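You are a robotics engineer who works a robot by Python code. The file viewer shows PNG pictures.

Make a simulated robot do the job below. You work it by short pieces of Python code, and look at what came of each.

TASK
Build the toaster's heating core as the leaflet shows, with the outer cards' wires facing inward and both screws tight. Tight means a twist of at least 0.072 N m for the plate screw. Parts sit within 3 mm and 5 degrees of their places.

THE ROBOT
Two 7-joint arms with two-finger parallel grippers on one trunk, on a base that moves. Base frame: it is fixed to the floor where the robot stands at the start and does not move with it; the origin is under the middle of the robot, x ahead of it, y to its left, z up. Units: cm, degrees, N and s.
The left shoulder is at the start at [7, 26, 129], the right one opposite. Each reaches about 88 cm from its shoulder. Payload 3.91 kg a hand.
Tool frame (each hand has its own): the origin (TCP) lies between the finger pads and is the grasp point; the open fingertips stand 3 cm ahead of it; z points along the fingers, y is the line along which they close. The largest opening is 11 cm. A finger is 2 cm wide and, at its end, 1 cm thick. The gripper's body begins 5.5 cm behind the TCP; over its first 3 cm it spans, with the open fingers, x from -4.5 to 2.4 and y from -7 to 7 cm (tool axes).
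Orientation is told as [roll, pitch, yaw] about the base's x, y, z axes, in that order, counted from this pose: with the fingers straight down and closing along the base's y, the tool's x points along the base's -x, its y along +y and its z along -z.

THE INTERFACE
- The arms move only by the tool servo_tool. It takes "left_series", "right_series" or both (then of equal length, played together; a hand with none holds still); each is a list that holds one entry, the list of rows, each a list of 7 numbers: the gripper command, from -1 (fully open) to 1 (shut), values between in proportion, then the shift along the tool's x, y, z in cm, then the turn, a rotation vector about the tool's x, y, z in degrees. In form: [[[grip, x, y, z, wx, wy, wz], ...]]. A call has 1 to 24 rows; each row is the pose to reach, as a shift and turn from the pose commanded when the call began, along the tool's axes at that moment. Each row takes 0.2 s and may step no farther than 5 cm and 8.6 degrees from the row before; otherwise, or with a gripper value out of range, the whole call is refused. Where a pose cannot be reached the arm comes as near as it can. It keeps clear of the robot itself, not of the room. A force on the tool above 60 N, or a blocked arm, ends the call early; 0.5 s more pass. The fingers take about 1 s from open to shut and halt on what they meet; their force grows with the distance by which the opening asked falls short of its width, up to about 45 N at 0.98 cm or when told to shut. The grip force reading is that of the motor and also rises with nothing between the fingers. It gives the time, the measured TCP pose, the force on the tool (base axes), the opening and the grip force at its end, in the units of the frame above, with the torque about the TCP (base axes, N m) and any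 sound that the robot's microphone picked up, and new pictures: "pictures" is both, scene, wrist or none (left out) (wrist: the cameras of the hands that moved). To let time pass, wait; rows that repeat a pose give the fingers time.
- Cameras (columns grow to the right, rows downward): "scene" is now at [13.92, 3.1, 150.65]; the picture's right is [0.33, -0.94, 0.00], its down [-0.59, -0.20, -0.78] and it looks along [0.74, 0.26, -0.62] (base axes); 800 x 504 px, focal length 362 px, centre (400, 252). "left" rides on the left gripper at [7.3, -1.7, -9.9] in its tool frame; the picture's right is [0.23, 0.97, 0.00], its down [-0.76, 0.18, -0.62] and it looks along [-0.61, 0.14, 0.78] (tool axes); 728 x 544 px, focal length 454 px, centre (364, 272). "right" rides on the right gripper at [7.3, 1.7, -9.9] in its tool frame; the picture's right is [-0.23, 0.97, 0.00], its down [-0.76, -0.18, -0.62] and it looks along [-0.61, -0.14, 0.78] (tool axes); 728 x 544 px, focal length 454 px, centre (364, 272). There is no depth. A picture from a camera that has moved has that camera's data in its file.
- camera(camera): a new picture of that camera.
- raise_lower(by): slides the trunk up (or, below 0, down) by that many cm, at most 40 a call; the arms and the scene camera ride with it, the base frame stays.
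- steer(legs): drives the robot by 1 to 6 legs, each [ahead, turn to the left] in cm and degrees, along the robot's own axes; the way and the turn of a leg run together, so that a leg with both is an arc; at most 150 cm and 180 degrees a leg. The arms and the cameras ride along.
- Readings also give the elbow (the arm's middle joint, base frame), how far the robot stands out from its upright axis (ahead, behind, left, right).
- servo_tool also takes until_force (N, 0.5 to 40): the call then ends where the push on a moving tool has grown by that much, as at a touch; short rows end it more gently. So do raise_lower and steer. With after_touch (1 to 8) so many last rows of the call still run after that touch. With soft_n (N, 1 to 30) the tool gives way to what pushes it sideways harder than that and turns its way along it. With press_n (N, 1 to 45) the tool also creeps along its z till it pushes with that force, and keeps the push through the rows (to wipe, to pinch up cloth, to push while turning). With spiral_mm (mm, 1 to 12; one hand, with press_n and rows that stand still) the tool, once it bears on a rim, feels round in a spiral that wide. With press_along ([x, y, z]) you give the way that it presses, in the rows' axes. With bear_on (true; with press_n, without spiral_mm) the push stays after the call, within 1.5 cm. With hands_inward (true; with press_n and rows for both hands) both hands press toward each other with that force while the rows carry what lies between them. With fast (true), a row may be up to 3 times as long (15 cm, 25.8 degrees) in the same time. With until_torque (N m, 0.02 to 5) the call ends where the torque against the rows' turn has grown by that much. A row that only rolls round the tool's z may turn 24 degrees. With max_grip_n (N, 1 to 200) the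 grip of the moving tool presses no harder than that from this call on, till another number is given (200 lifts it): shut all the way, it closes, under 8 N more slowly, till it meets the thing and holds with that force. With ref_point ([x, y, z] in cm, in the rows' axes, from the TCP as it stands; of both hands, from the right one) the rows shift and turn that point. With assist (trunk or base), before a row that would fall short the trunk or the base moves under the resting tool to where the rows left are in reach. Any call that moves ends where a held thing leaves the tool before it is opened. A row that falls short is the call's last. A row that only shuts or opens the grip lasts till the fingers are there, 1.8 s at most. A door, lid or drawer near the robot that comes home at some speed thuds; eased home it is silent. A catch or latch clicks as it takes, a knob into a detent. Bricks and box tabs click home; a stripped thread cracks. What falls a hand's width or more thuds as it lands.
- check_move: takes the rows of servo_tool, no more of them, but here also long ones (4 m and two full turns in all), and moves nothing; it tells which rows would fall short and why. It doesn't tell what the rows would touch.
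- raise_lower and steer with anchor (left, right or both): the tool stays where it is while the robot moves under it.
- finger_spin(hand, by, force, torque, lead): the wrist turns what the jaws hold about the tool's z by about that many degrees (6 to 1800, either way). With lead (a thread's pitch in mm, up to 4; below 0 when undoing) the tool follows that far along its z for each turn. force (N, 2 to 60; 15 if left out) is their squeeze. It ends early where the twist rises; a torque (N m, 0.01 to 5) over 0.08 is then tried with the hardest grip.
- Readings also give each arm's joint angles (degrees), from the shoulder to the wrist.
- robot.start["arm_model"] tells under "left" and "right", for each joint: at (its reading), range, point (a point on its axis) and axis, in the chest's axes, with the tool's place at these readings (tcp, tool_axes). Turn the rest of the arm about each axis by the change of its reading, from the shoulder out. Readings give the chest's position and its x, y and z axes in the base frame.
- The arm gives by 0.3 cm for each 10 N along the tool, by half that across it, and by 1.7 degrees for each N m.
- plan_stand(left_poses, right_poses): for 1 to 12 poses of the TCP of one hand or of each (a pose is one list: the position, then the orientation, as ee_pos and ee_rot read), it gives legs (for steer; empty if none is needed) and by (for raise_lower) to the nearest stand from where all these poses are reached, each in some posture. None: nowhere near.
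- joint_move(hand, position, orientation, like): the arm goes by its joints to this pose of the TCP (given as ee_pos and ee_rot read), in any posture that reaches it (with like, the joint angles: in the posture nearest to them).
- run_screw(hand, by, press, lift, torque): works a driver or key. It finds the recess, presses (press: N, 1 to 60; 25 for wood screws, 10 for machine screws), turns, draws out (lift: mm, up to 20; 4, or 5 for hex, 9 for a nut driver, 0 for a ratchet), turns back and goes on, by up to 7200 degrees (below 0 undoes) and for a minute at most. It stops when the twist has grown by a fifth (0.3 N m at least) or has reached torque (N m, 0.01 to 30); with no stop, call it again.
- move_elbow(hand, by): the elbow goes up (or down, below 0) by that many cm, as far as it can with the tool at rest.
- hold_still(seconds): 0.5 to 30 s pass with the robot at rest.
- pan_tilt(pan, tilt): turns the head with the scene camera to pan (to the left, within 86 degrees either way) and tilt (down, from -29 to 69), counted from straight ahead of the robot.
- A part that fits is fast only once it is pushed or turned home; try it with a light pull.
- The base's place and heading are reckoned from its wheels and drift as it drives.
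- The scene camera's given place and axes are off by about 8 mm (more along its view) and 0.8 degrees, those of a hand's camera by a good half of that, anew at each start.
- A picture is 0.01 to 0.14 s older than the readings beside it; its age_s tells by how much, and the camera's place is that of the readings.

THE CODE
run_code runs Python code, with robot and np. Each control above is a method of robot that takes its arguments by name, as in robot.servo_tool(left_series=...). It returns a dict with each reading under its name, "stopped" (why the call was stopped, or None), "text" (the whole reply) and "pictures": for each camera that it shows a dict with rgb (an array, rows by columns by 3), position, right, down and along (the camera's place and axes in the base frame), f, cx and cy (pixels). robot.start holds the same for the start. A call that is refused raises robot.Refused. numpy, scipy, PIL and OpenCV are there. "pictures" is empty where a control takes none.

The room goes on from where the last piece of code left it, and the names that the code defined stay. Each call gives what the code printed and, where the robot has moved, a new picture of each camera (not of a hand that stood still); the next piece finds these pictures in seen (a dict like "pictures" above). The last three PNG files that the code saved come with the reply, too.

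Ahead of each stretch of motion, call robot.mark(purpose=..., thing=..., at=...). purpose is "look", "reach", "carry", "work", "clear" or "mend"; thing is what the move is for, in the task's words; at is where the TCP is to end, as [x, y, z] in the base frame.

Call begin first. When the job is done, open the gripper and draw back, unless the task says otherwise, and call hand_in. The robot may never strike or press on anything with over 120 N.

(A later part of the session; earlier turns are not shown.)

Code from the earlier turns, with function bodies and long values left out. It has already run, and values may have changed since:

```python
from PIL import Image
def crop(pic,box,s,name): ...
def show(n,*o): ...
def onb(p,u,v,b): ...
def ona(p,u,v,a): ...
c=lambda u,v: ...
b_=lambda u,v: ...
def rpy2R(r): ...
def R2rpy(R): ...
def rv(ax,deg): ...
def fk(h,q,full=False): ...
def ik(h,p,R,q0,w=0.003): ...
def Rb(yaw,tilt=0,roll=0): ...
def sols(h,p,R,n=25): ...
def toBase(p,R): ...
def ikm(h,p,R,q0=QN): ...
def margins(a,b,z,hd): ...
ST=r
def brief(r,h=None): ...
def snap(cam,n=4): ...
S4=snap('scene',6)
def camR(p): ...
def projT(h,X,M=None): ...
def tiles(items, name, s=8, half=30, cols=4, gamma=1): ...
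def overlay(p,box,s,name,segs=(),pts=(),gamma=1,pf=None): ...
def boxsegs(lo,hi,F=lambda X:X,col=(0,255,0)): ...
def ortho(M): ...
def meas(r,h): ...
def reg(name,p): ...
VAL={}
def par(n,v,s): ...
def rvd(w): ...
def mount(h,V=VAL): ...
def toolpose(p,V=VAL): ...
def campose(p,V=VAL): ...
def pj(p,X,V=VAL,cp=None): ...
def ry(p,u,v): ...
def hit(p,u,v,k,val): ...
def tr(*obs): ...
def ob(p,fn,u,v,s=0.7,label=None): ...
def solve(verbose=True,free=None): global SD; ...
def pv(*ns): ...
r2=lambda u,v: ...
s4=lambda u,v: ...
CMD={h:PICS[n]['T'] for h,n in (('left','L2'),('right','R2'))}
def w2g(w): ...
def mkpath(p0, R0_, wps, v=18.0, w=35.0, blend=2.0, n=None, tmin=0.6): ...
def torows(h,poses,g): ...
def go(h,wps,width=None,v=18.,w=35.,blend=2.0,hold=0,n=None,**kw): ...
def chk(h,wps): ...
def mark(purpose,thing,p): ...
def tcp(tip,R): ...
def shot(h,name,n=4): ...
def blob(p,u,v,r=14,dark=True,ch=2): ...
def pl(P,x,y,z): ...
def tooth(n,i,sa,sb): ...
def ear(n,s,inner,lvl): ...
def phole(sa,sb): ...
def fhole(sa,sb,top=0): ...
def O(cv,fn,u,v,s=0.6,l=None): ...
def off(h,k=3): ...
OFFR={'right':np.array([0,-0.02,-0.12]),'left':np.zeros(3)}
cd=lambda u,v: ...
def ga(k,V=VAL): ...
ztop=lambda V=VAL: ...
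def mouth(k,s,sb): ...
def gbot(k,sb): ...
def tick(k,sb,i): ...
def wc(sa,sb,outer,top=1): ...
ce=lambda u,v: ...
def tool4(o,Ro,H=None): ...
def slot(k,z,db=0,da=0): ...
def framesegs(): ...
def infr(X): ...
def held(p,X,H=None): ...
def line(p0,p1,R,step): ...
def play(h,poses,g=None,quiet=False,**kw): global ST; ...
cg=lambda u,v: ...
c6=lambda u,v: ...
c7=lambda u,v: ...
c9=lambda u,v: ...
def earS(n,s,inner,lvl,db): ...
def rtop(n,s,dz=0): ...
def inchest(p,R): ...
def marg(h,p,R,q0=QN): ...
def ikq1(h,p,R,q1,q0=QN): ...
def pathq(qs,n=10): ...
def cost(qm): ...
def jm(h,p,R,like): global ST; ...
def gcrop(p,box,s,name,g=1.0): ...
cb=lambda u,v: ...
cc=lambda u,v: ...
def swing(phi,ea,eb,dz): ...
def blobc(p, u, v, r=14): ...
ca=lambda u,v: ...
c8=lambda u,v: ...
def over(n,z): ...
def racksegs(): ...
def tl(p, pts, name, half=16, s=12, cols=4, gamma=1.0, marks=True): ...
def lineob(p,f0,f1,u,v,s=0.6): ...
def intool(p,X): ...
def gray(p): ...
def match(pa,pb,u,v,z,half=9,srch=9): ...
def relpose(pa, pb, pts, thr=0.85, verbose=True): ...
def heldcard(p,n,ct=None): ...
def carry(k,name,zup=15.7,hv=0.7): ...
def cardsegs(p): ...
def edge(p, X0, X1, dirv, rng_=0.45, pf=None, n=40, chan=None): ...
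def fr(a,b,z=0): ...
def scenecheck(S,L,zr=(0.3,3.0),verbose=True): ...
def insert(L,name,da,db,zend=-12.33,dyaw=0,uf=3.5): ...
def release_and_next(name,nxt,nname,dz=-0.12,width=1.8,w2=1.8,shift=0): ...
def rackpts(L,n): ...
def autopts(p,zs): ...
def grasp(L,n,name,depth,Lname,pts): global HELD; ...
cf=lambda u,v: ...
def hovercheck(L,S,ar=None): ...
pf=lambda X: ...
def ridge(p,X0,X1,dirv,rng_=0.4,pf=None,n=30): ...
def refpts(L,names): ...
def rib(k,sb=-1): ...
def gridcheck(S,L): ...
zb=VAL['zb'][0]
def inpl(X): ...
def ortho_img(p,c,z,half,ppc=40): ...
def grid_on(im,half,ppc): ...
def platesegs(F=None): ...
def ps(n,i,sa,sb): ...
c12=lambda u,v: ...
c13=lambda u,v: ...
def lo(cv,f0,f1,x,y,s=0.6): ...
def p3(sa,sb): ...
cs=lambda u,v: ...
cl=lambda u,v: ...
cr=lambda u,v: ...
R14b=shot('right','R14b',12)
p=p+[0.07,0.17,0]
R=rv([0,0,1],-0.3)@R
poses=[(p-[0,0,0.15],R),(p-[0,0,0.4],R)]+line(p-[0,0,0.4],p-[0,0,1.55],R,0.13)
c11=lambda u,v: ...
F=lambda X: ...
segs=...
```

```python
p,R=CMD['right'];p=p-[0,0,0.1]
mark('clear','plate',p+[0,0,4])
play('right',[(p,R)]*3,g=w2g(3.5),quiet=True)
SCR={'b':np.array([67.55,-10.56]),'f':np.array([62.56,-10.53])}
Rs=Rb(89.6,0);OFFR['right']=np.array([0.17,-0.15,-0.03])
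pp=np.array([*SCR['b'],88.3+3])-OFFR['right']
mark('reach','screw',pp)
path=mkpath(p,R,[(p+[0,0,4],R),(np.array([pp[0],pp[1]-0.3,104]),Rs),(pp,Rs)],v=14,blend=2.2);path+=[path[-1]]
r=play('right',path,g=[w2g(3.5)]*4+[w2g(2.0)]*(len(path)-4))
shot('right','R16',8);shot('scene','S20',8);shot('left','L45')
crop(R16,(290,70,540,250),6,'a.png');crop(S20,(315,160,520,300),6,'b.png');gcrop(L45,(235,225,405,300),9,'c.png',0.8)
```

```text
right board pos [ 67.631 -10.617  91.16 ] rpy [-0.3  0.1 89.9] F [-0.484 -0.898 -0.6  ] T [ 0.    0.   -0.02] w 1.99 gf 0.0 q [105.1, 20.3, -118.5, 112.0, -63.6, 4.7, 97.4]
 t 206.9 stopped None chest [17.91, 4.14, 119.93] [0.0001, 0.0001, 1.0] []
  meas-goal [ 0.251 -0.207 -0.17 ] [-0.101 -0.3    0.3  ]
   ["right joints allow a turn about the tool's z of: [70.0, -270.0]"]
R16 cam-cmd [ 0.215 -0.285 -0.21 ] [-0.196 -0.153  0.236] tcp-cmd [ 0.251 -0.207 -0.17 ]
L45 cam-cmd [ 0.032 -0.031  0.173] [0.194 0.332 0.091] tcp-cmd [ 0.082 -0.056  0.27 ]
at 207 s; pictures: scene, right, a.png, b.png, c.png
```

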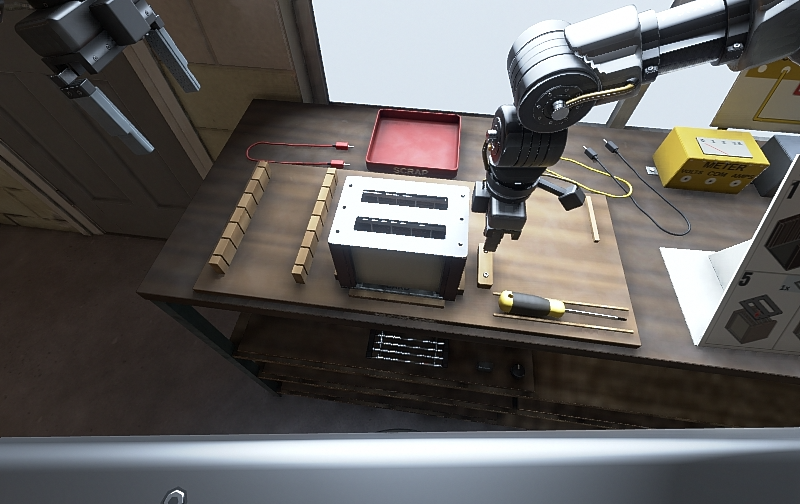

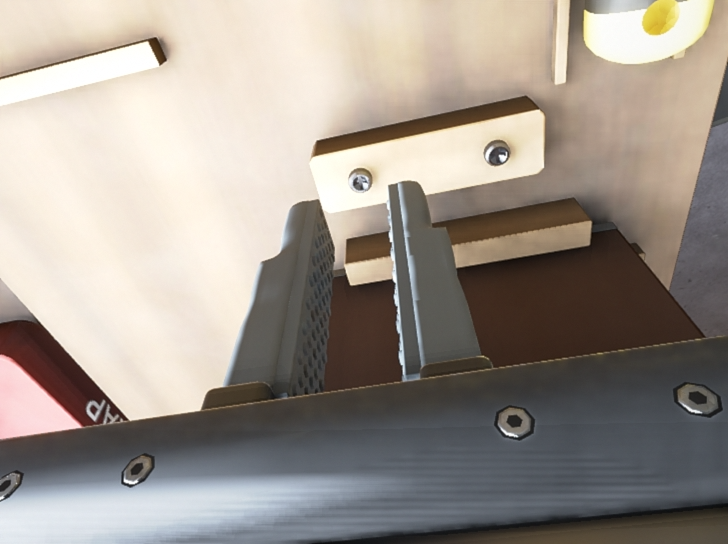

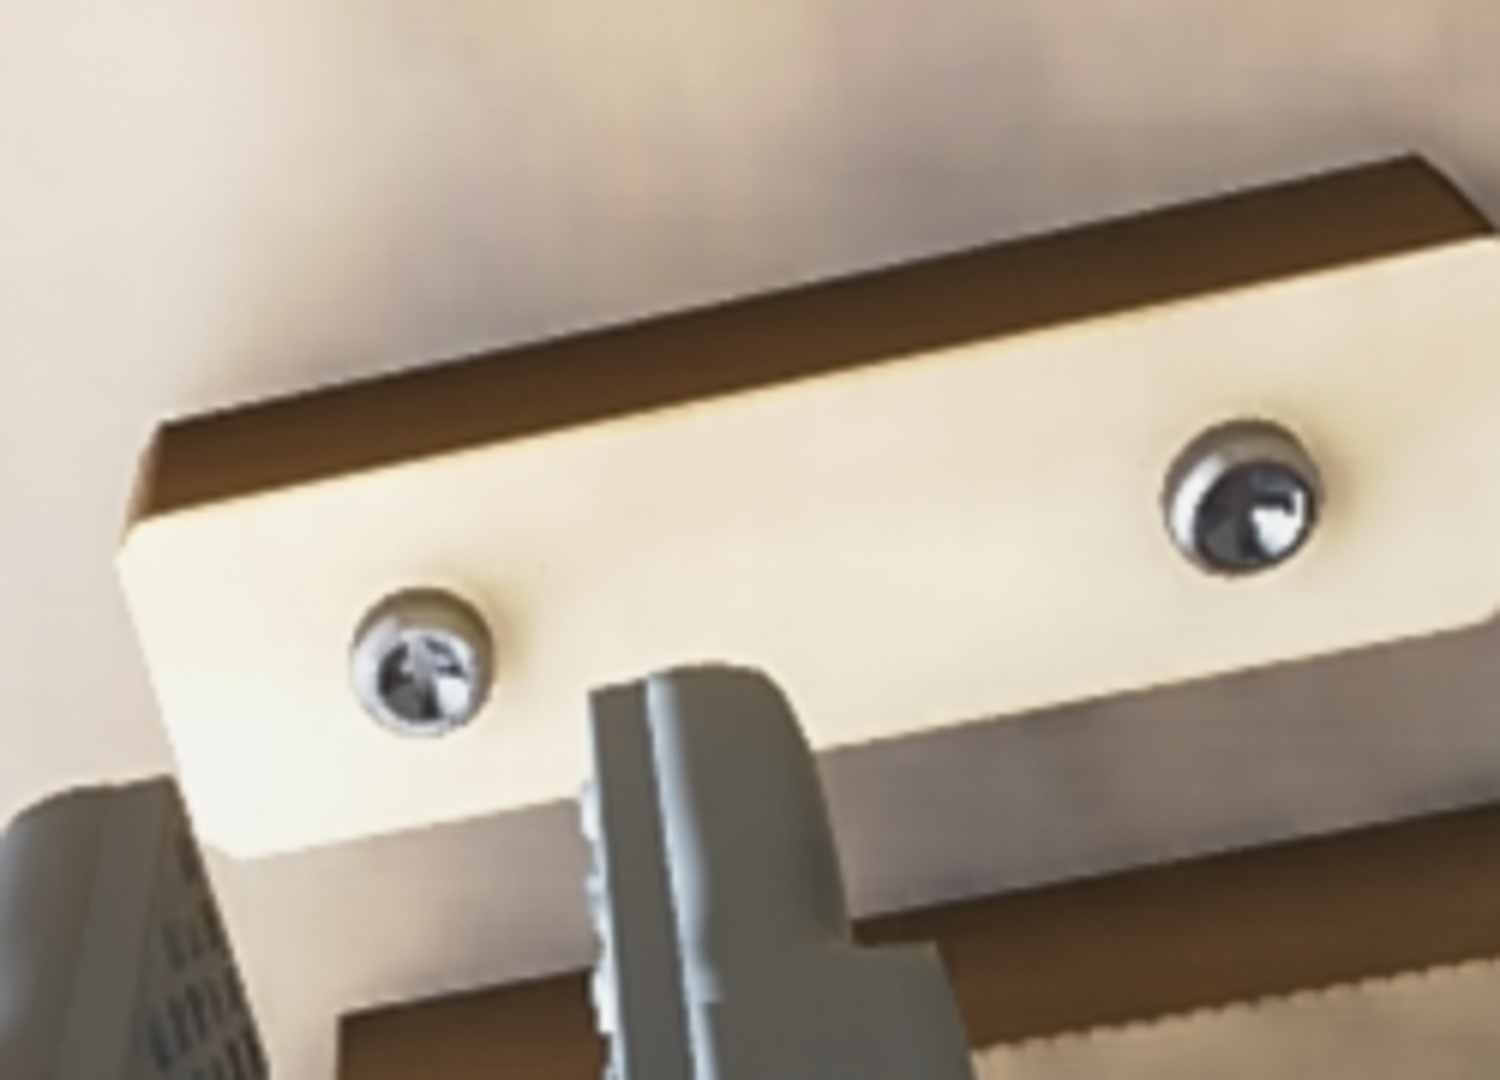

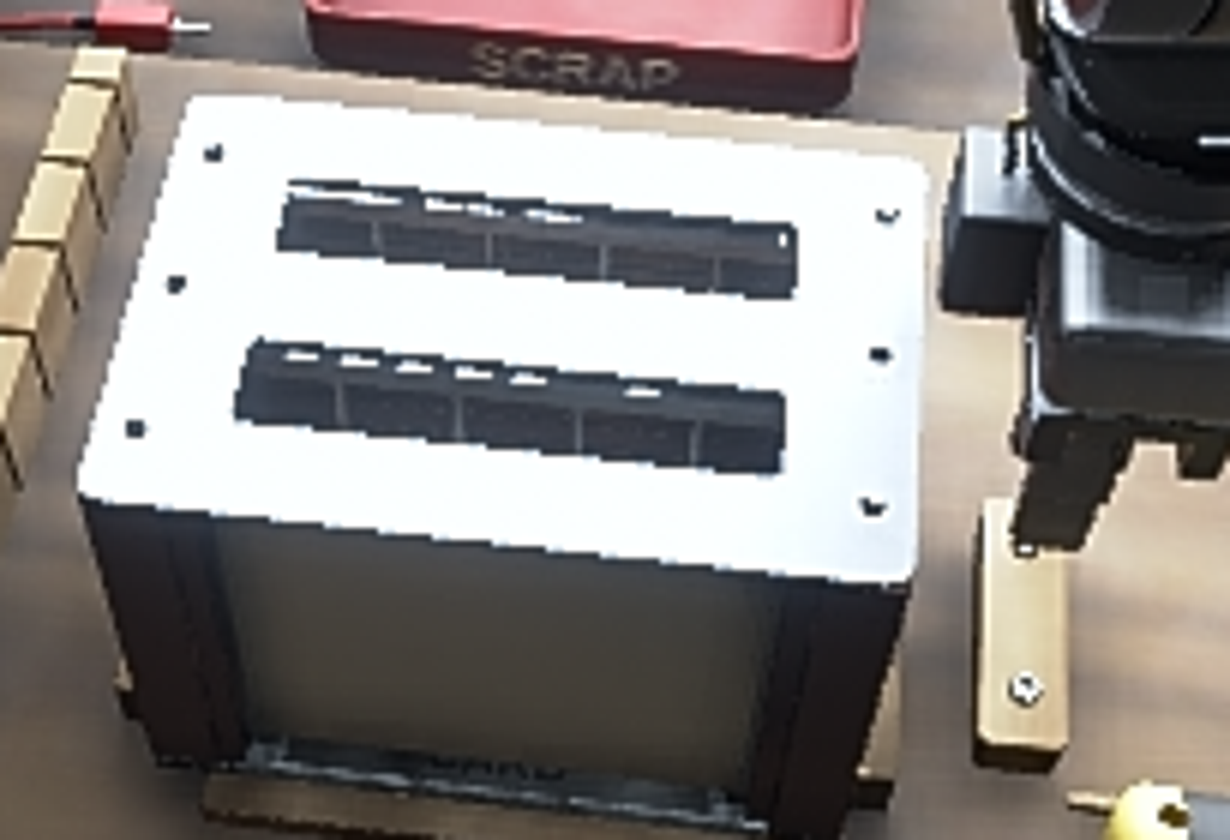

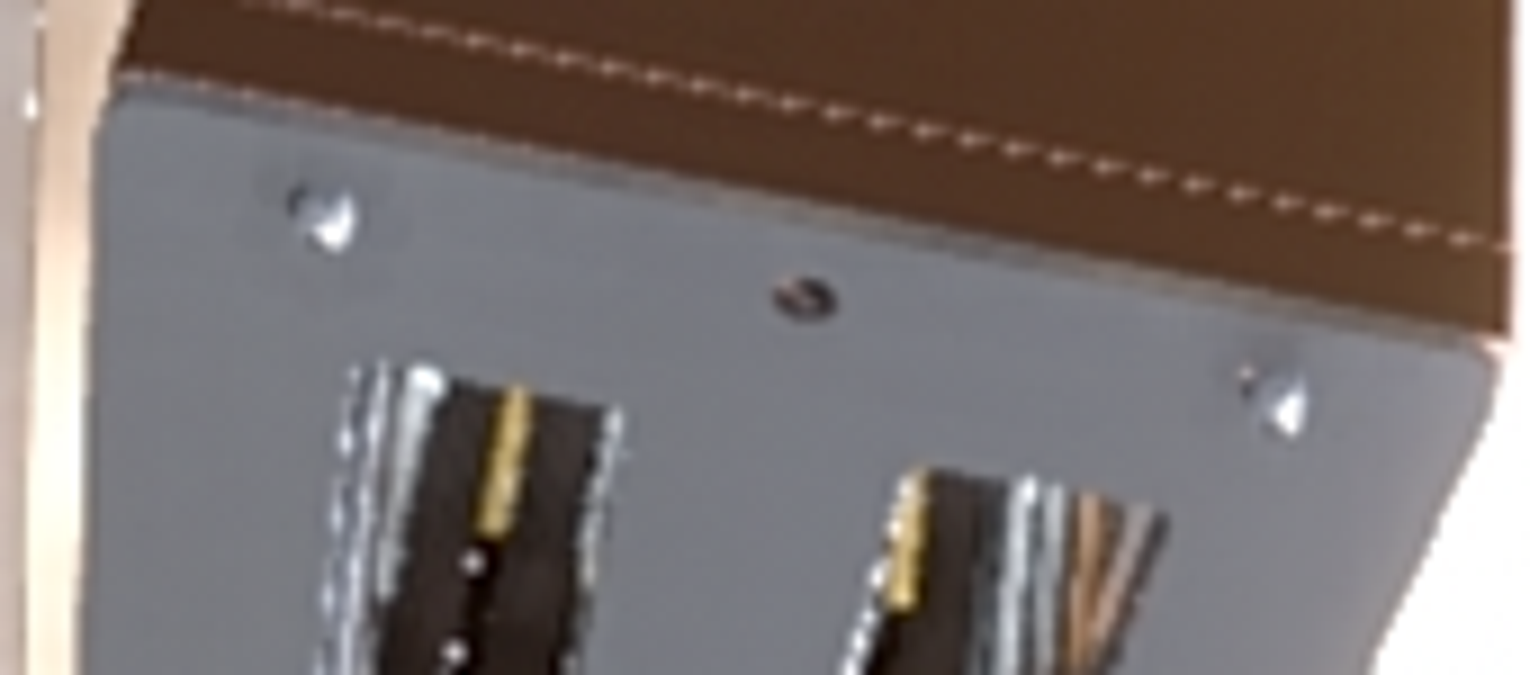

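```python
par('sb',[67.55,-10.55],.5);par('sf',[62.56,-10.52],.5);par('blk',[65.07,-10.56,-0.35],[.5,.5,.3]);par('bd',[4.15,1.2,1.6,0.16],[.2,.2,.3,.05])
hd=lambda n:(lambda V:np.r_[V[n],V['zb'][0]+V['bd'][2]+V['bd'][3]])
bc=lambda sa,sb,top=1:(lambda V:pl(V['blk'],sa*V['bd'][0],sb*V['bd'][1],V['zb'][0]+top*V['bd'][2]))
c16=lambda u,v:(R16,290+u/6,70+v/6);del VAL['eR11']
O(c16,hd('sb'),422,662,.4);O(c16,hd('sf'),1243,497,.4);O(c11,hd('sb'),425,540,.4);O(c11,hd('sf'),919,440,.4);O(r2,hd('sb'),1165,27,.5);O(s4,hd('sb'),1011,321,.6);O(s4,hd('sf'),1010,400,.6)
for cv_,f0,f1,x,y in [(c16,bc(1,-1),bc(-1,-1),300,488),(c16,bc(1,-1),bc(-1,-1),1300,276),(c16,bc(1,1),bc(-1,1),400,830),(c16,bc(1,1),bc(-1,1),1300,657),(c16,bc(1,-1,0),bc(-1,-1,0),300,394),(c16,bc(1,-1,0),bc(-1,-1,0),1300,177),(c16,bc(1,1),bc(1,-1),165,700),
   (c11,bc(1,-1),bc(-1,-1),400,424),(c11,bc(1,-1),bc(-1,-1),950,305),(c11,bc(1,1),bc(-1,1),400,651),(c11,bc(1,1),bc(-1,1),1000,531),(c11,bc(1,-1,0),bc(-1,-1,0),400,359),(c11,bc(1,-1,0),bc(-1,-1,0),950,246),(c11,bc(1,1),bc(1,-1),260,560),(c11,bc(-1,1),bc(-1,-1),1090,400)]: lo(cv_,f0,f1,x,y,0.5)
ob(R16,bc(-1,0),545,141,3.0)
O(c11,wc(-1,-1,1,0),1403,712,0.8);O(c11,wc(1,-1,1,0),218,938,0.8);ob(R16,wc(-1,-1,1,0),611.5,220.5,0.8)
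solve(free=['sb','sf','blk','bd','eR16','eR11']);pv('sb','sf','blk','bd','eR16','eR11')
t,R=toolpose(R16);print('tool',t,'tool-cmd',t-CMD['right'][0],'block top',zb+VAL['bd'][2],intool(R16,hd('sb')(VAL)))
```

```text
cost 270.5 dof 927
  res R11 (218, 938) [ 0.7 -2. ]
  res R16 None [-0.2 -1.6]
sb [ 67.557 -10.649] +- [0.02 0.03]
sf [ 62.574 -10.638] +- [0.02 0.03]
blk [ 65.041 -10.65   -0.217] +- [0.03 0.03 0.13]
bd [4.179 1.21  1.505 0.143] +- [0.02 0.01 0.04 0.04]
eR16 [-0.087 -0.018 -0.022 -0.015 -0.011  0.03 ] +- [0.02 0.03 0.04 0.06 0.06 0.06]
eR11 [-0.067 -0.091 -0.086 -0.066  0.027  0.02 ] +- [0.03 0.04 0.05 0.05 0.06 0.06]
tool [ 67.526 -10.674  91.118] tool-cmd [ 0.146 -0.264 -0.212] block top 85.22553400003812 [-0.041 -0.008  5.749]
at 207 s; pictures: none, as the robot has not moved
```

```python
p,R=CMD['right'];R=rvd(np.array([0.12,0.2,0]))@R
p1=p+[0.03,0.0,-(91.118-88.225)+0.04]
mark('reach','screw',p1)
poses=line(p,p1+[0,0,0.5],R,0.45)+line(p1+[0,0,0.5],p1,R,0.17)+[(p1,R)]
r=play('right',poses,g=w2g(1.6),until_force=3)
shot('right','R17',8)
relpose(R16,R17,[(*pj(R16,hd('sf')(VAL)),85.4),(313,158,85.22),(541,111,85.22),(527,97,zb),(544,170,85.22),(165,63,zb),(157,40,zb),(558,81,zb+.3),(574,199,zb),(591,222,zb+1.5)])
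t,R_=toolpose(R17);print('tip z',t[2]-3,'screw in tool',intool(R17,hd('sb')(VAL)),R2rpy(R_))
crop(R17,(290,130,440,280),7,'a.png')
```

```text
right board pos [ 67.595 -10.564  88.42 ] rpy [ 0.3 -0.3 89.8] F [0.441 0.074 2.7  ] T [-0.043 -0.039  0.   ] w 1.6 gf 0.1 q [101.5, 20.2, -119.4, 110.0, -62.3, 2.1, 95.6]
 t 209.1 stopped None chest [17.9, 3.95, 120.0] [-0.0002, 0.0, 1.0] []
  meas-goal [ 0.185 -0.154 -0.057] [0.182 0.098 0.201]
   ["right joints allow a turn about the tool's z of: [80.0, -270.0]"]
R17 cam-cmd [ 0.137 -0.287 -0.008] [0.132 0.225 0.213] tcp-cmd [ 0.185 -0.154 -0.057]
9 matches [np.float64(0.98), np.float64(1.0), np.float64(1.0), np.float64(0.98), np.float64(0.97), np.float64(0.94), np.float64(0.98), np.float64(0.99), np.float64(0.93)] res [-0.2  0.   0.2 -0.1 -0.   0.1  0.  -0.  -0.  -0.2  0.   0.2 -0.1  0.   0.3 -0.2 -0.2  0.1] 
 e [-0.015 -0.069 -0.203 -0.001  0.002  0.006] +- [0.007 0.007 0.022]
tip z 85.24223594677905 screw in tool [-0.036 -0.02   2.874] [ 0.365 -0.273 89.812]
at 209 s; pictures: scene, right, a.png
```

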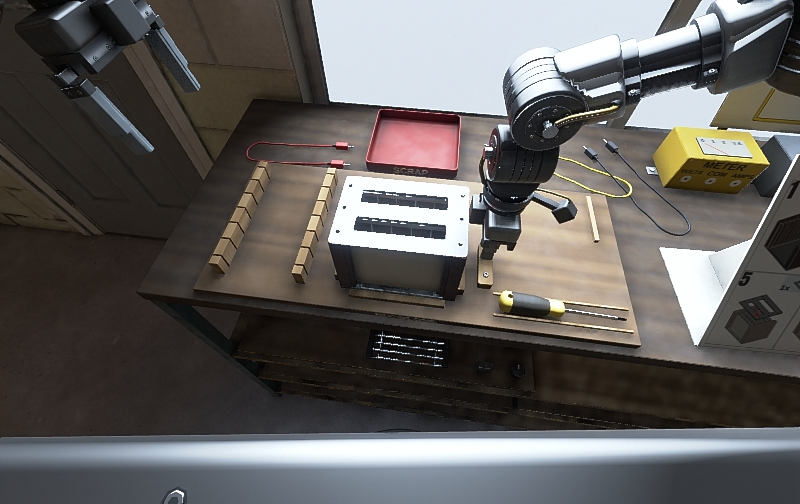

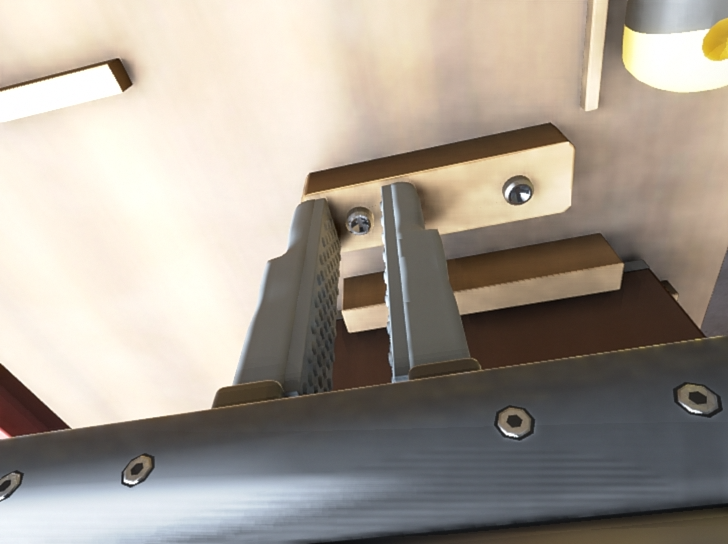

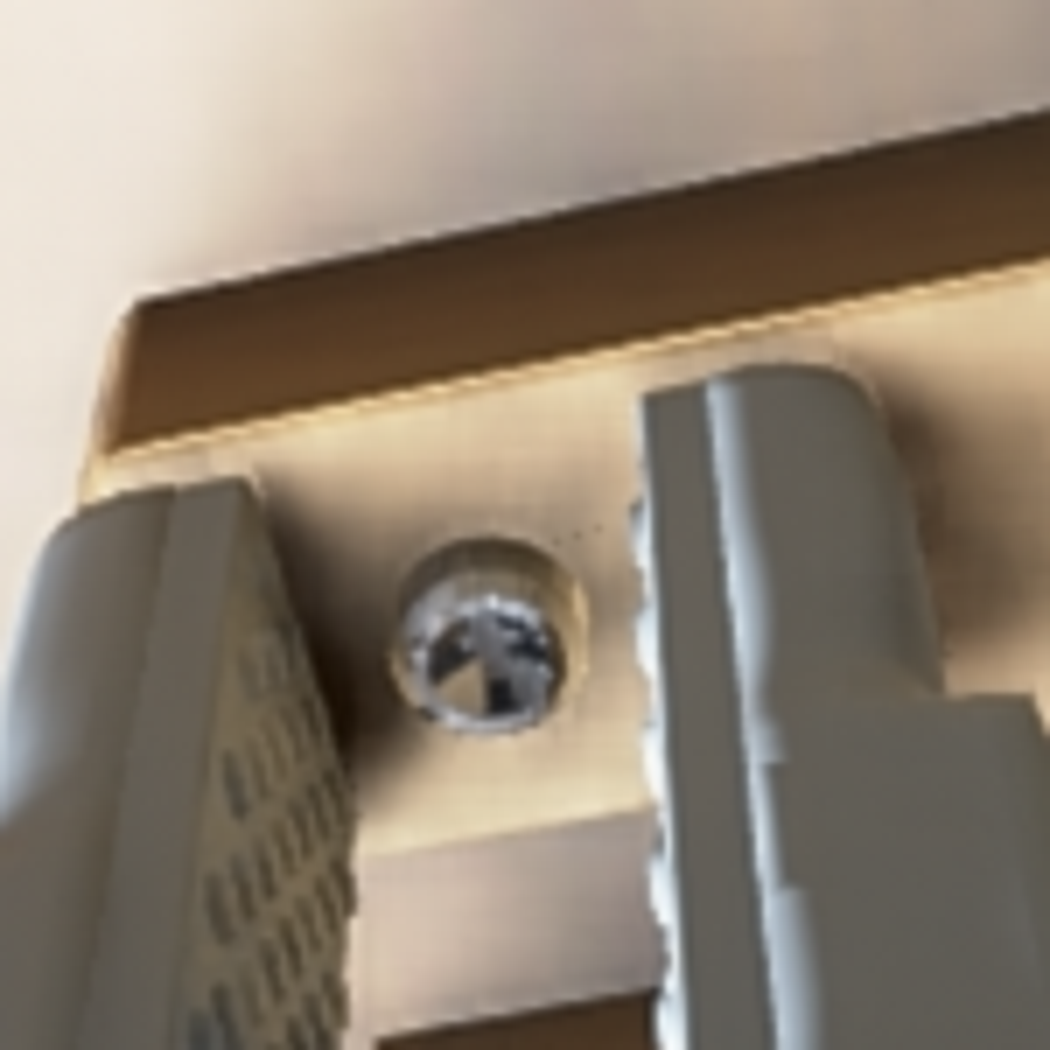

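```python
r=play('right',[CMD['right']],g=1.0,max_grip_n=20)
shot('right','R18')
p,R=CMD['right'];R=rvd(np.array([-0.12,-0.2,0]))@R
HR=fr(0.04,-8.704,0.22);print(HR)
Rh=Rb(180,0);ph=HR+[0,0,3+2.6]-np.array([0.15,-0.2,-0.1])
mark('carry','screw',ph)
if r['right_width']>0.5:
    r=go('right',[(p+[0,0,2.5],R),(p+[0,-0.3,10],R),(np.array([p[0]-0.5,p[1]+0.5,104.3]),Rb(110,0)),(ph+[0,0,1],Rh),(ph,Rh)],v=12,w=38,blend=1.5,hold=1)
    shot('right','R19',8);shot('scene','S21',8);shot('left','L46')
    crop(R19,(280,110,440,290),7,'a.png');crop(S21,(425,175,505,255),12,'b.png')
```

```text
right board pos [ 67.62  -10.551  88.41 ] rpy [ 0.2 -0.1 89.8] F [ 0.744 -0.646  2.   ] T [-0.018 -0.057  0.01 ] w 0.78 gf 31.5 q [101.5, 20.1, -119.4, 110.0, -62.4, 2.0, 95.8]
 t 210.1 stopped None chest [17.9, 3.95, 120.0] [-0.0001, 0.0001, 1.0] []
  meas-goal [ 0.21  -0.141 -0.067] [-0.019 -0.001  0.2  ]
   ["right joints allow a turn about the tool's z of: [80.0, -270.0]"]
R18 cam-cmd [ 0.152 -0.218 -0.107] [0.012 0.028 0.246] tcp-cmd [ 0.21  -0.141 -0.067]
[64.157 -4.744 97.365]
right board pos [ 64.295  -4.735 103.01 ] rpy [  0.   -0.1 180. ] F [-0.146 -0.478 -1.1  ] T [-0.035 -0.01   0.   ] w 0.78 gf 31.4 q [121.0, 12.8, -114.1, 115.5, -62.1, 20.4, 19.4]
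 t 214.3 stopped None chest [17.99, 3.96, 120.05] [0.0003, 0.0002, 1.0] []
  meas-goal [ 0.288 -0.191 -0.055] [ 0.   0.1 -0. ]
   ["right joints allow a turn about the tool's z of: [150.0, -190.0]"]
R19 cam-cmd [ 0.207 -0.133 -0.163] [-0.023  0.098 -0.075] tcp-cmd [ 0.288 -0.191 -0.055]
L46 cam-cmd [ 0.229 -0.04   0.09 ] [0.098 0.271 0.218] tcp-cmd [0.102 0.011 0.09 ]
at 214 s; pictures: scene, right, a.png, b.png
```

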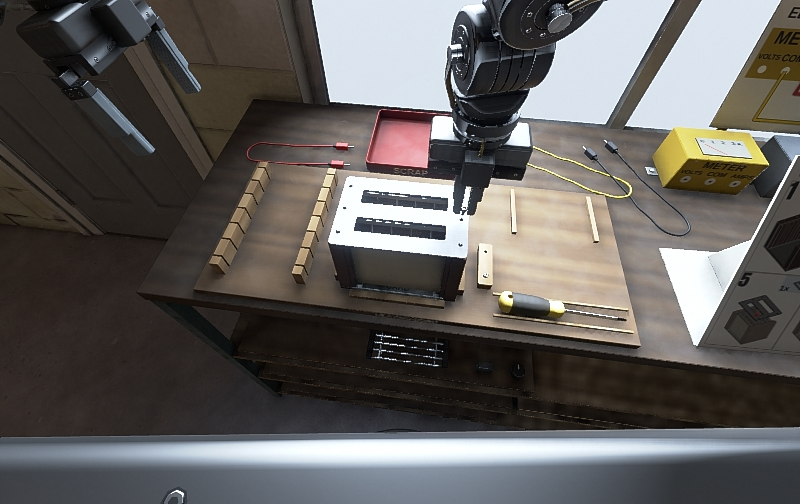

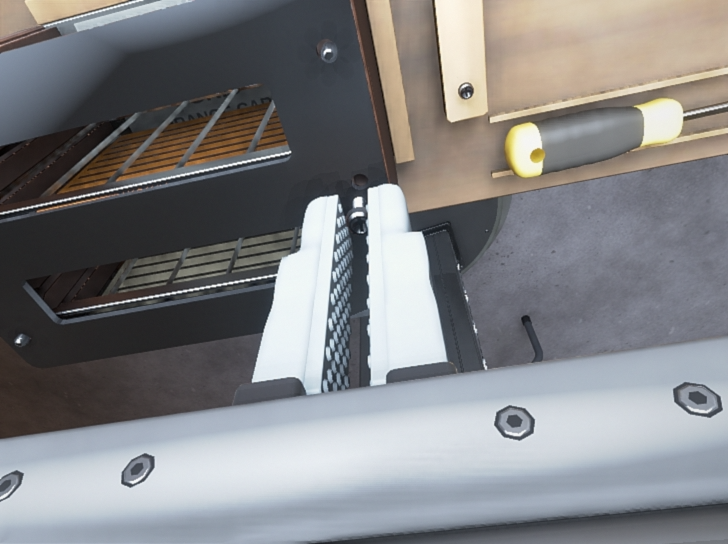

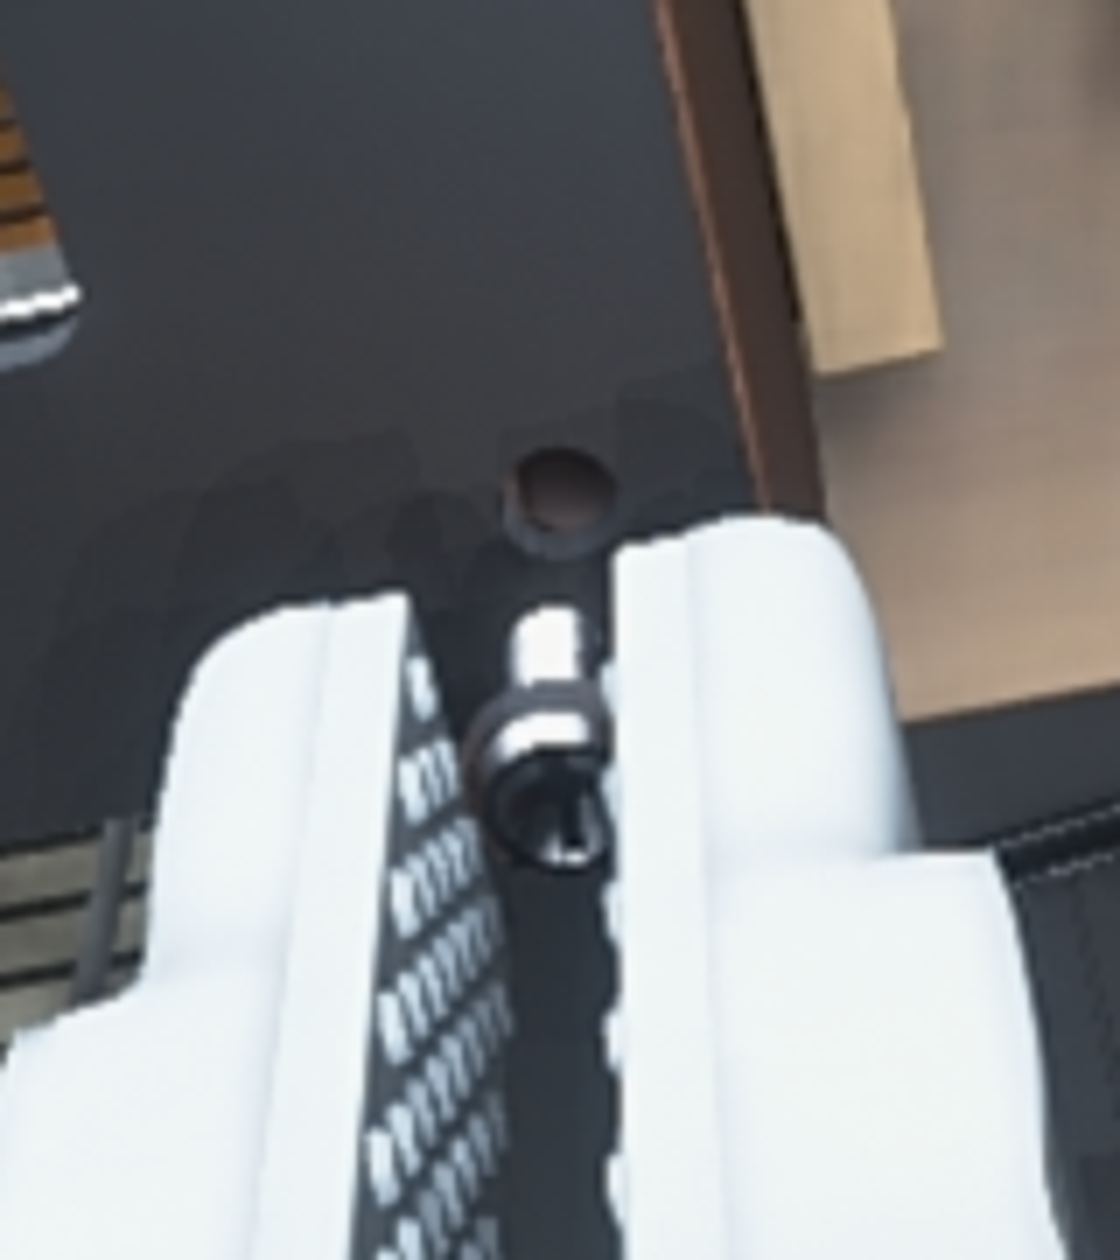

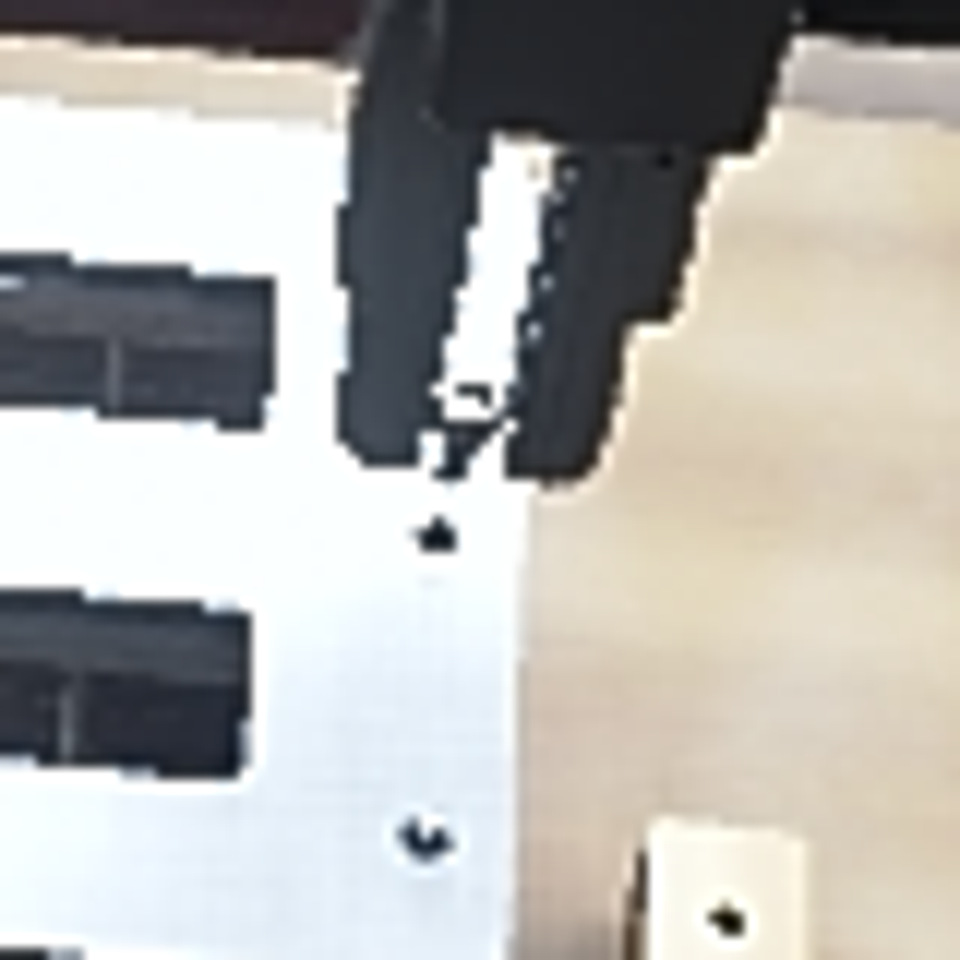

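```python
def circ(c,r,R=np.eye(3),col=(0,255,0),n=24):
    P=[np.array(c)+R@np.array([r*np.cos(t),r*np.sin(t),0]) for t in np.linspace(0,2*np.pi,n+1)];return [(P[i],P[i+1],col) for i in range(n)]
par('plate4',[*VAL['frame']],[.1,.1,.3])
ZP=ztop()+0.21
def h4(sa,sb): return lambda V:pl(V['plate4'],sa*V['holes'][0],sb*V['holes'][1],ZP)
def s4_(i,sa,sb): return lambda V:pl(V['plate4'],sa*V['slot'][i],sb*V['slot'][2],ZP)
c19=lambda u,v:(R19,280+u/7,110+v/7)
O(c19,h4(0,-1),561,504,0.4)
ob(R19,hd('sf'),465.5,90.5,0.6)
solve(free=['plate4','eR19']);pv('plate4','eR19')
def screwsegs(p,x=-0.036,y=0,L=1.2):
    t,R=toolpose(p);F=lambda z:t+R@np.array([x,y,z]);return circ(F(3.02),0.45,R,(255,0,0))+circ(F(2.7),0.38,R,(255,0,0))+circ(F(3.02+L),0.24,R,(255,255,0))
segs=screwsegs(R19)+sum([circ(h4(a,b)(VAL),0.3) for a in (-1,0,1) for b in (-1,1)],[])+boxsegs([1.342,-6.586,0],[4.043,6.586,0],lambda X:pl(VAL['plate4'],X[0],X[1],ZP))+boxsegs([-1.342,-6.586,0],[-4.043,6.586,0],lambda X:pl(VAL['plate4'],X[0],X[1],ZP))
overlay(R19,(320,160,400,250),13,'a.png',segs,pf=lambda X:pj(R19,X),gamma=0.6)
overlay(R19,(0,20,400,380),3.5,'b.png',segs,pf=lambda X:pj(R19,X),gamma=0.6)
print(intool(R19,h4(0,-1)(VAL)),toolpose(R19)[0]-CMD['right'][0])
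```

```text
cost 262.8 dof 931
  res R11 (218, 938) [ 0.7 -2. ]
  res R16 None [-0.2 -1.6]
plate4 [64.216  3.953 -0.31 ] +- [0.05 0.03 0.28]
eR19 [-0.041 -0.062  0.026 -0.022  0.01  -0.001] +- [0.03 0.03 0.06 0.06 0.06 0.06]
[-0.034 -0.021  5.628] [ 0.206 -0.224 -0.082]
at 214 s; pictures: a.png, b.png
```

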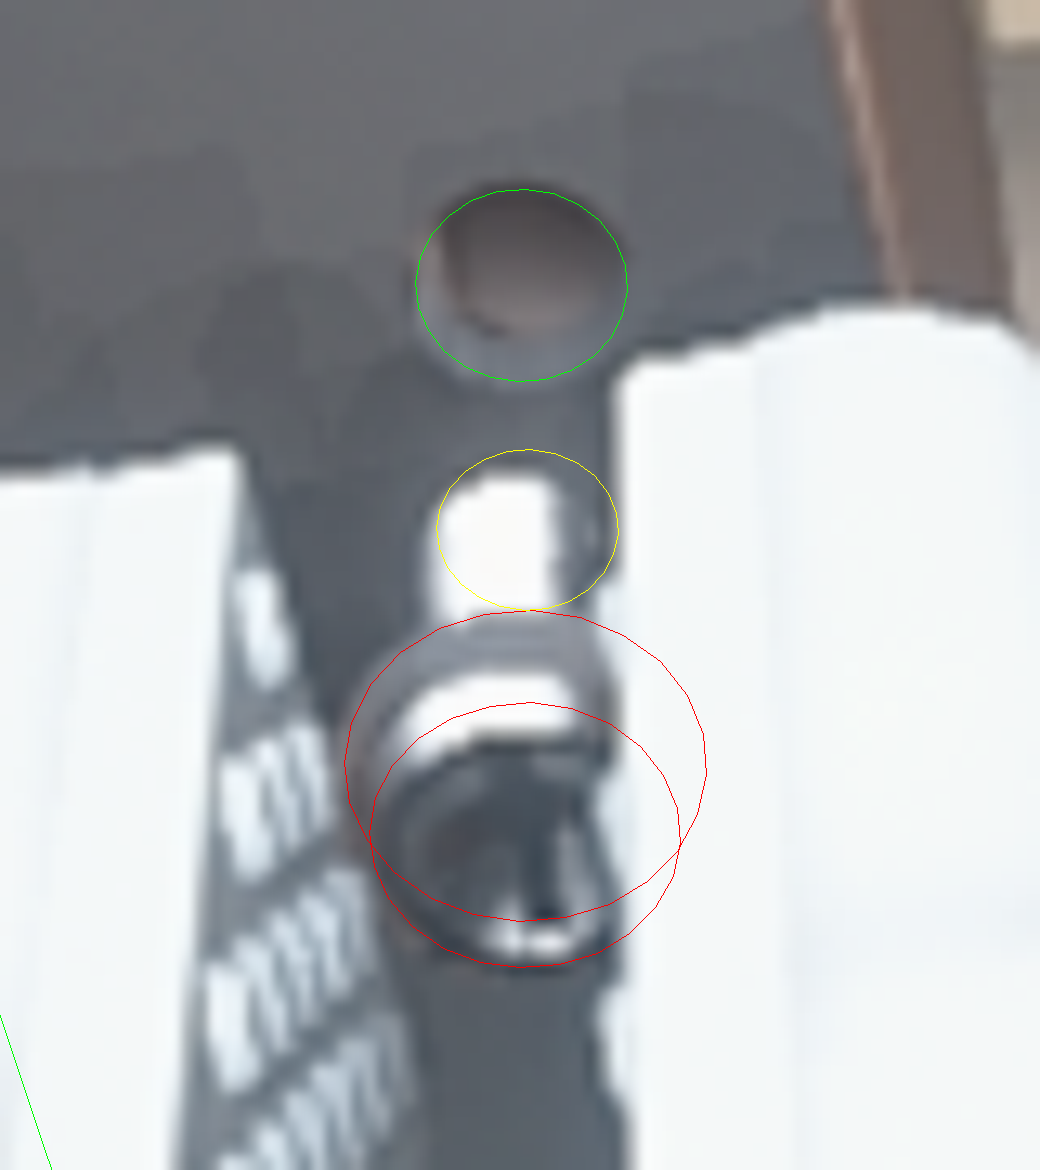

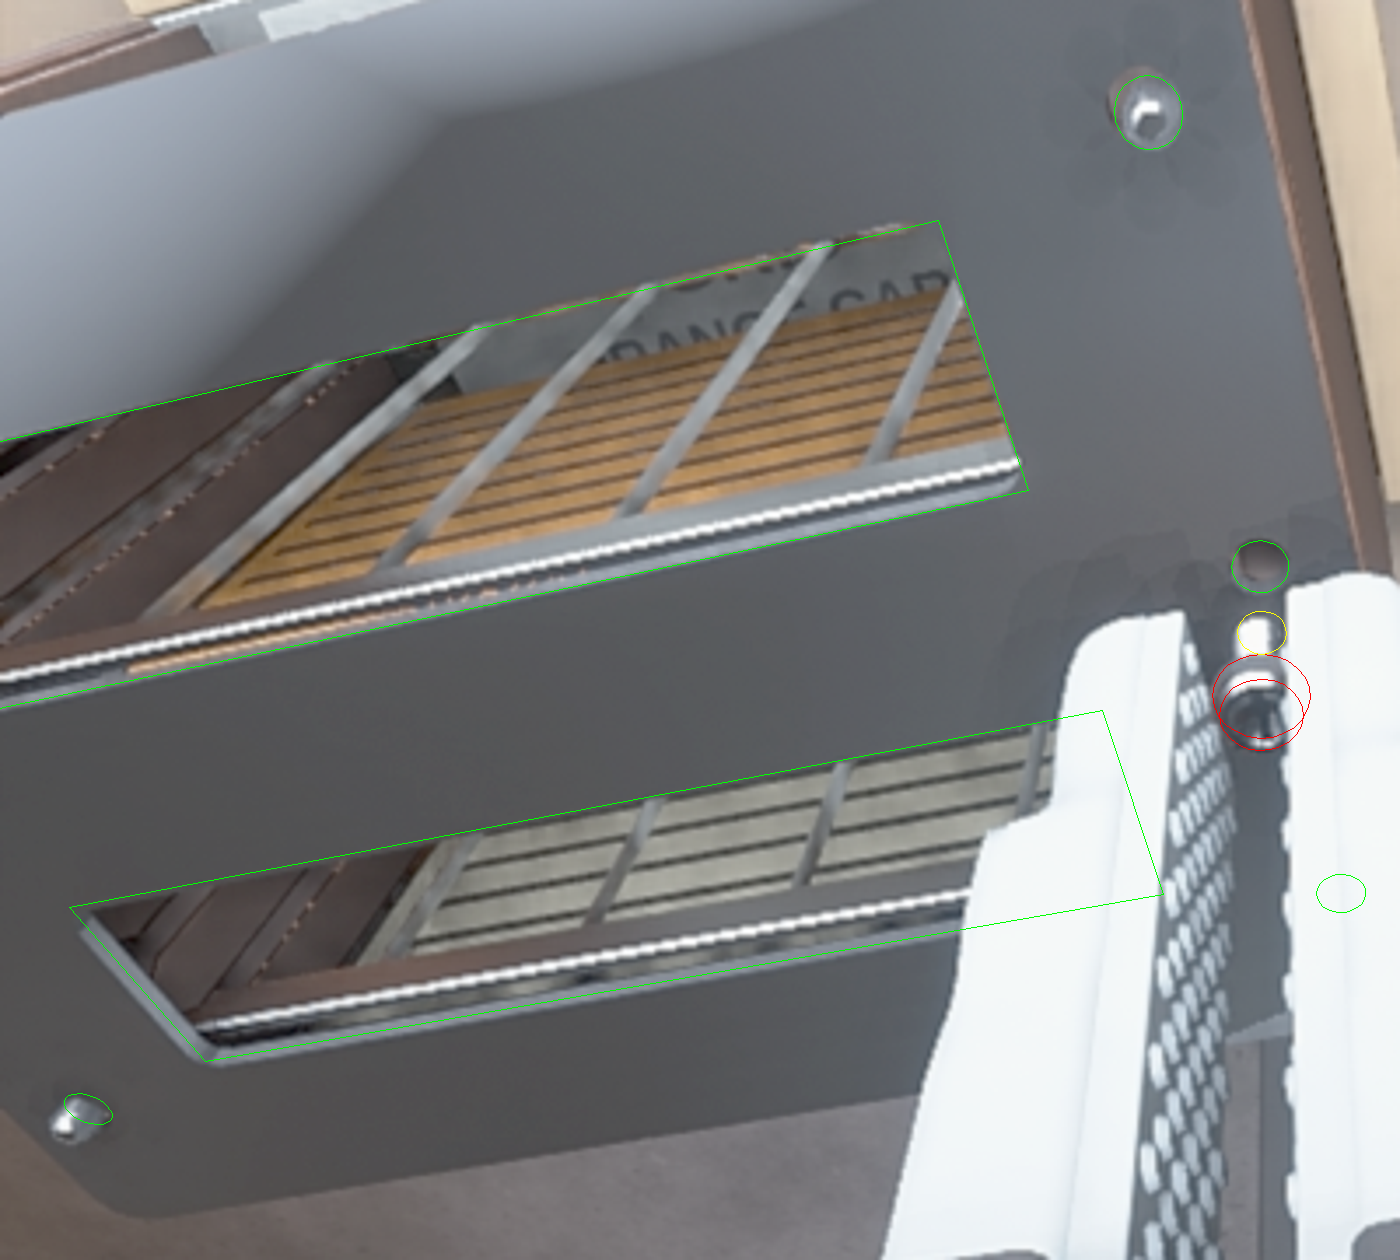

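```python
print(ST['text'])
p=R19
Image.fromarray(p['rgb']).save('a.png')
t,R=toolpose(p)
c=pj(p,t+R@np.array([0,0,4.0]));print(c)
box=(int(c[0]-80),int(c[1]-80),int(c[0]+80),int(c[1]+80))
overlay(p,box,6,'b.png',screwsegs(p),pf=lambda X:pj(p,X),gamma=0.8)
```

```text
time_s: 214.3
left_ee_pos: [51.65, 50.31, 114.09]
left_ee_rot: [-0.4, -11.9, -72.9]
left_contact_force: [-0.1, -1.0, 1.0]
left_ft_torque: [0.05, 0.01, -0.01]
left_width: 10.99
left_grip_force: 0.0
left_joint angles: [132.8, 39.2, -119.1, 103.3, -71.8, 38.5, 56.0]
left_elbow: [25.51, 60.3, 139.94]
right_ee_pos: [62.87, 14.27, 103.01]
right_ee_rot: [0.0, -0.1, -163.0]
right_contact_force: [0.0, -0.5, -1.1]
right_ft_torque: [-0.03, -0.02, 0.0]
right_width: 0.78
right_grip_force: 31.4
right_joint angles: [121.0, 12.8, -114.1, 115.5, -62.1, 20.4, 19.4]
right_elbow: [67.71, -7.65, 138.26]
right joints allow a turn about the tool's z of: [150.0, -190.0]
trunk travel left (down, up): [-71.0, 23.0]
robot x, y, heading: [17.81, 3.9, 25.0]
stands out: [57.5, 28.4, 55.9, 38.9]
chest position: [17.99, 3.96, 120.05]
chest axes: [[0.9059, 0.4234, -0.0003], [-0.4234, 0.9059, 0.0], [0.0003, 0.0002, 1.0]]
head pan, tilt: [-0.1, 57.0]
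[360.315 203.099]
at 214 s; pictures: a.png, b.png
```

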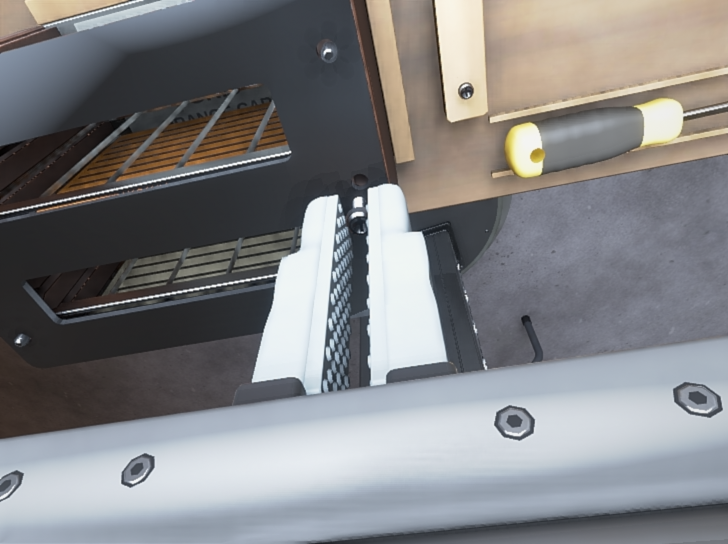

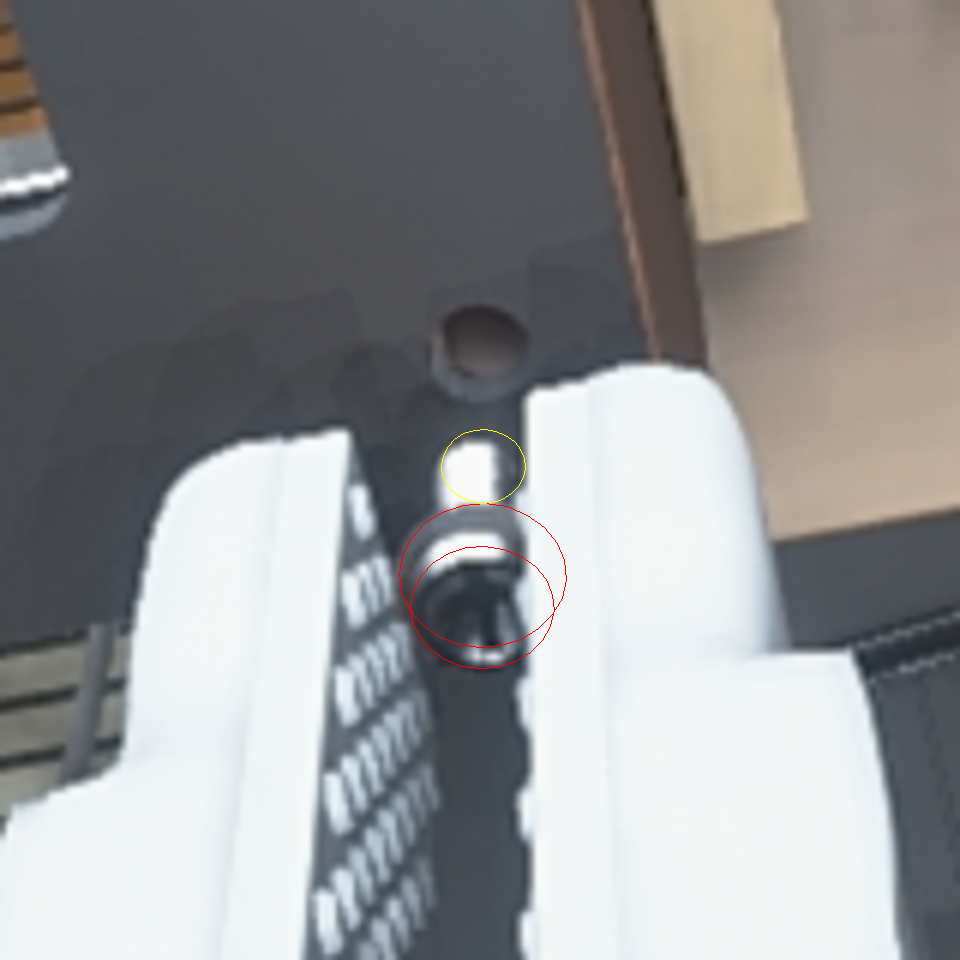

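```python
p0,R0c=CMD['right']
tgt=p0+np.array([0,0.01,-2.25])
mark('carry','screw',tgt+OFFR['right'])
zs=[0.2,0.5,0.8,1.05,1.25,1.4,1.5,1.6,1.7,1.8,1.9,2.0,2.1,2.2,2.25]
poses=[(p0+np.array([0,0.01*min(1,z),-z]),R0c) for z in zs]
r=play('right',poses,until_force=2.5)
print(CMD['right'][0], p0-CMD['right'][0])
shot('right','R20')
p=R20;t,R=toolpose(p)
c=pj(p,t+R@np.array([0,0,4.0]))
box=(int(c[0]-80),int(c[1]-80),int(c[0]+80),int(c[1]+80))
gcrop(p,box,6,'b.png',0.8)
```

```text
right board pos [ 64.201  -4.769 100.9  ] rpy [  0.    0.  179.8] F [ 0.082 -0.757  0.1  ] T [0.   0.   0.01] w 0.78 gf 31.6 q [118.7, 12.6, -114.9, 115.8, -61.7, 17.6, 19.6]
 t 217.5 stopped stopped in row 14 (right hand): the force on the tool changed by as much as was asked; the commanded pose now lies on the row's line, as far along as the tool got chest [17.97, 3.94, 120.05] [0.0001, 0.0, 1.0] []
  meas-goal [ 0.194 -0.235  0.085] [ 0.   0.  -0.2]
   ["right joints allow a turn about the tool's z of: [150.0, -190.0]"]
[ 64.007  -4.534 100.93 ] [ 0.    -0.01   2.135]
R20 cam-cmd [ 0.154 -0.258 -0.081] [-0.031  0.078 -0.19 ] tcp-cmd [ 0.194 -0.235 -0.03 ]
at 217 s; pictures: scene, right, b.png
```

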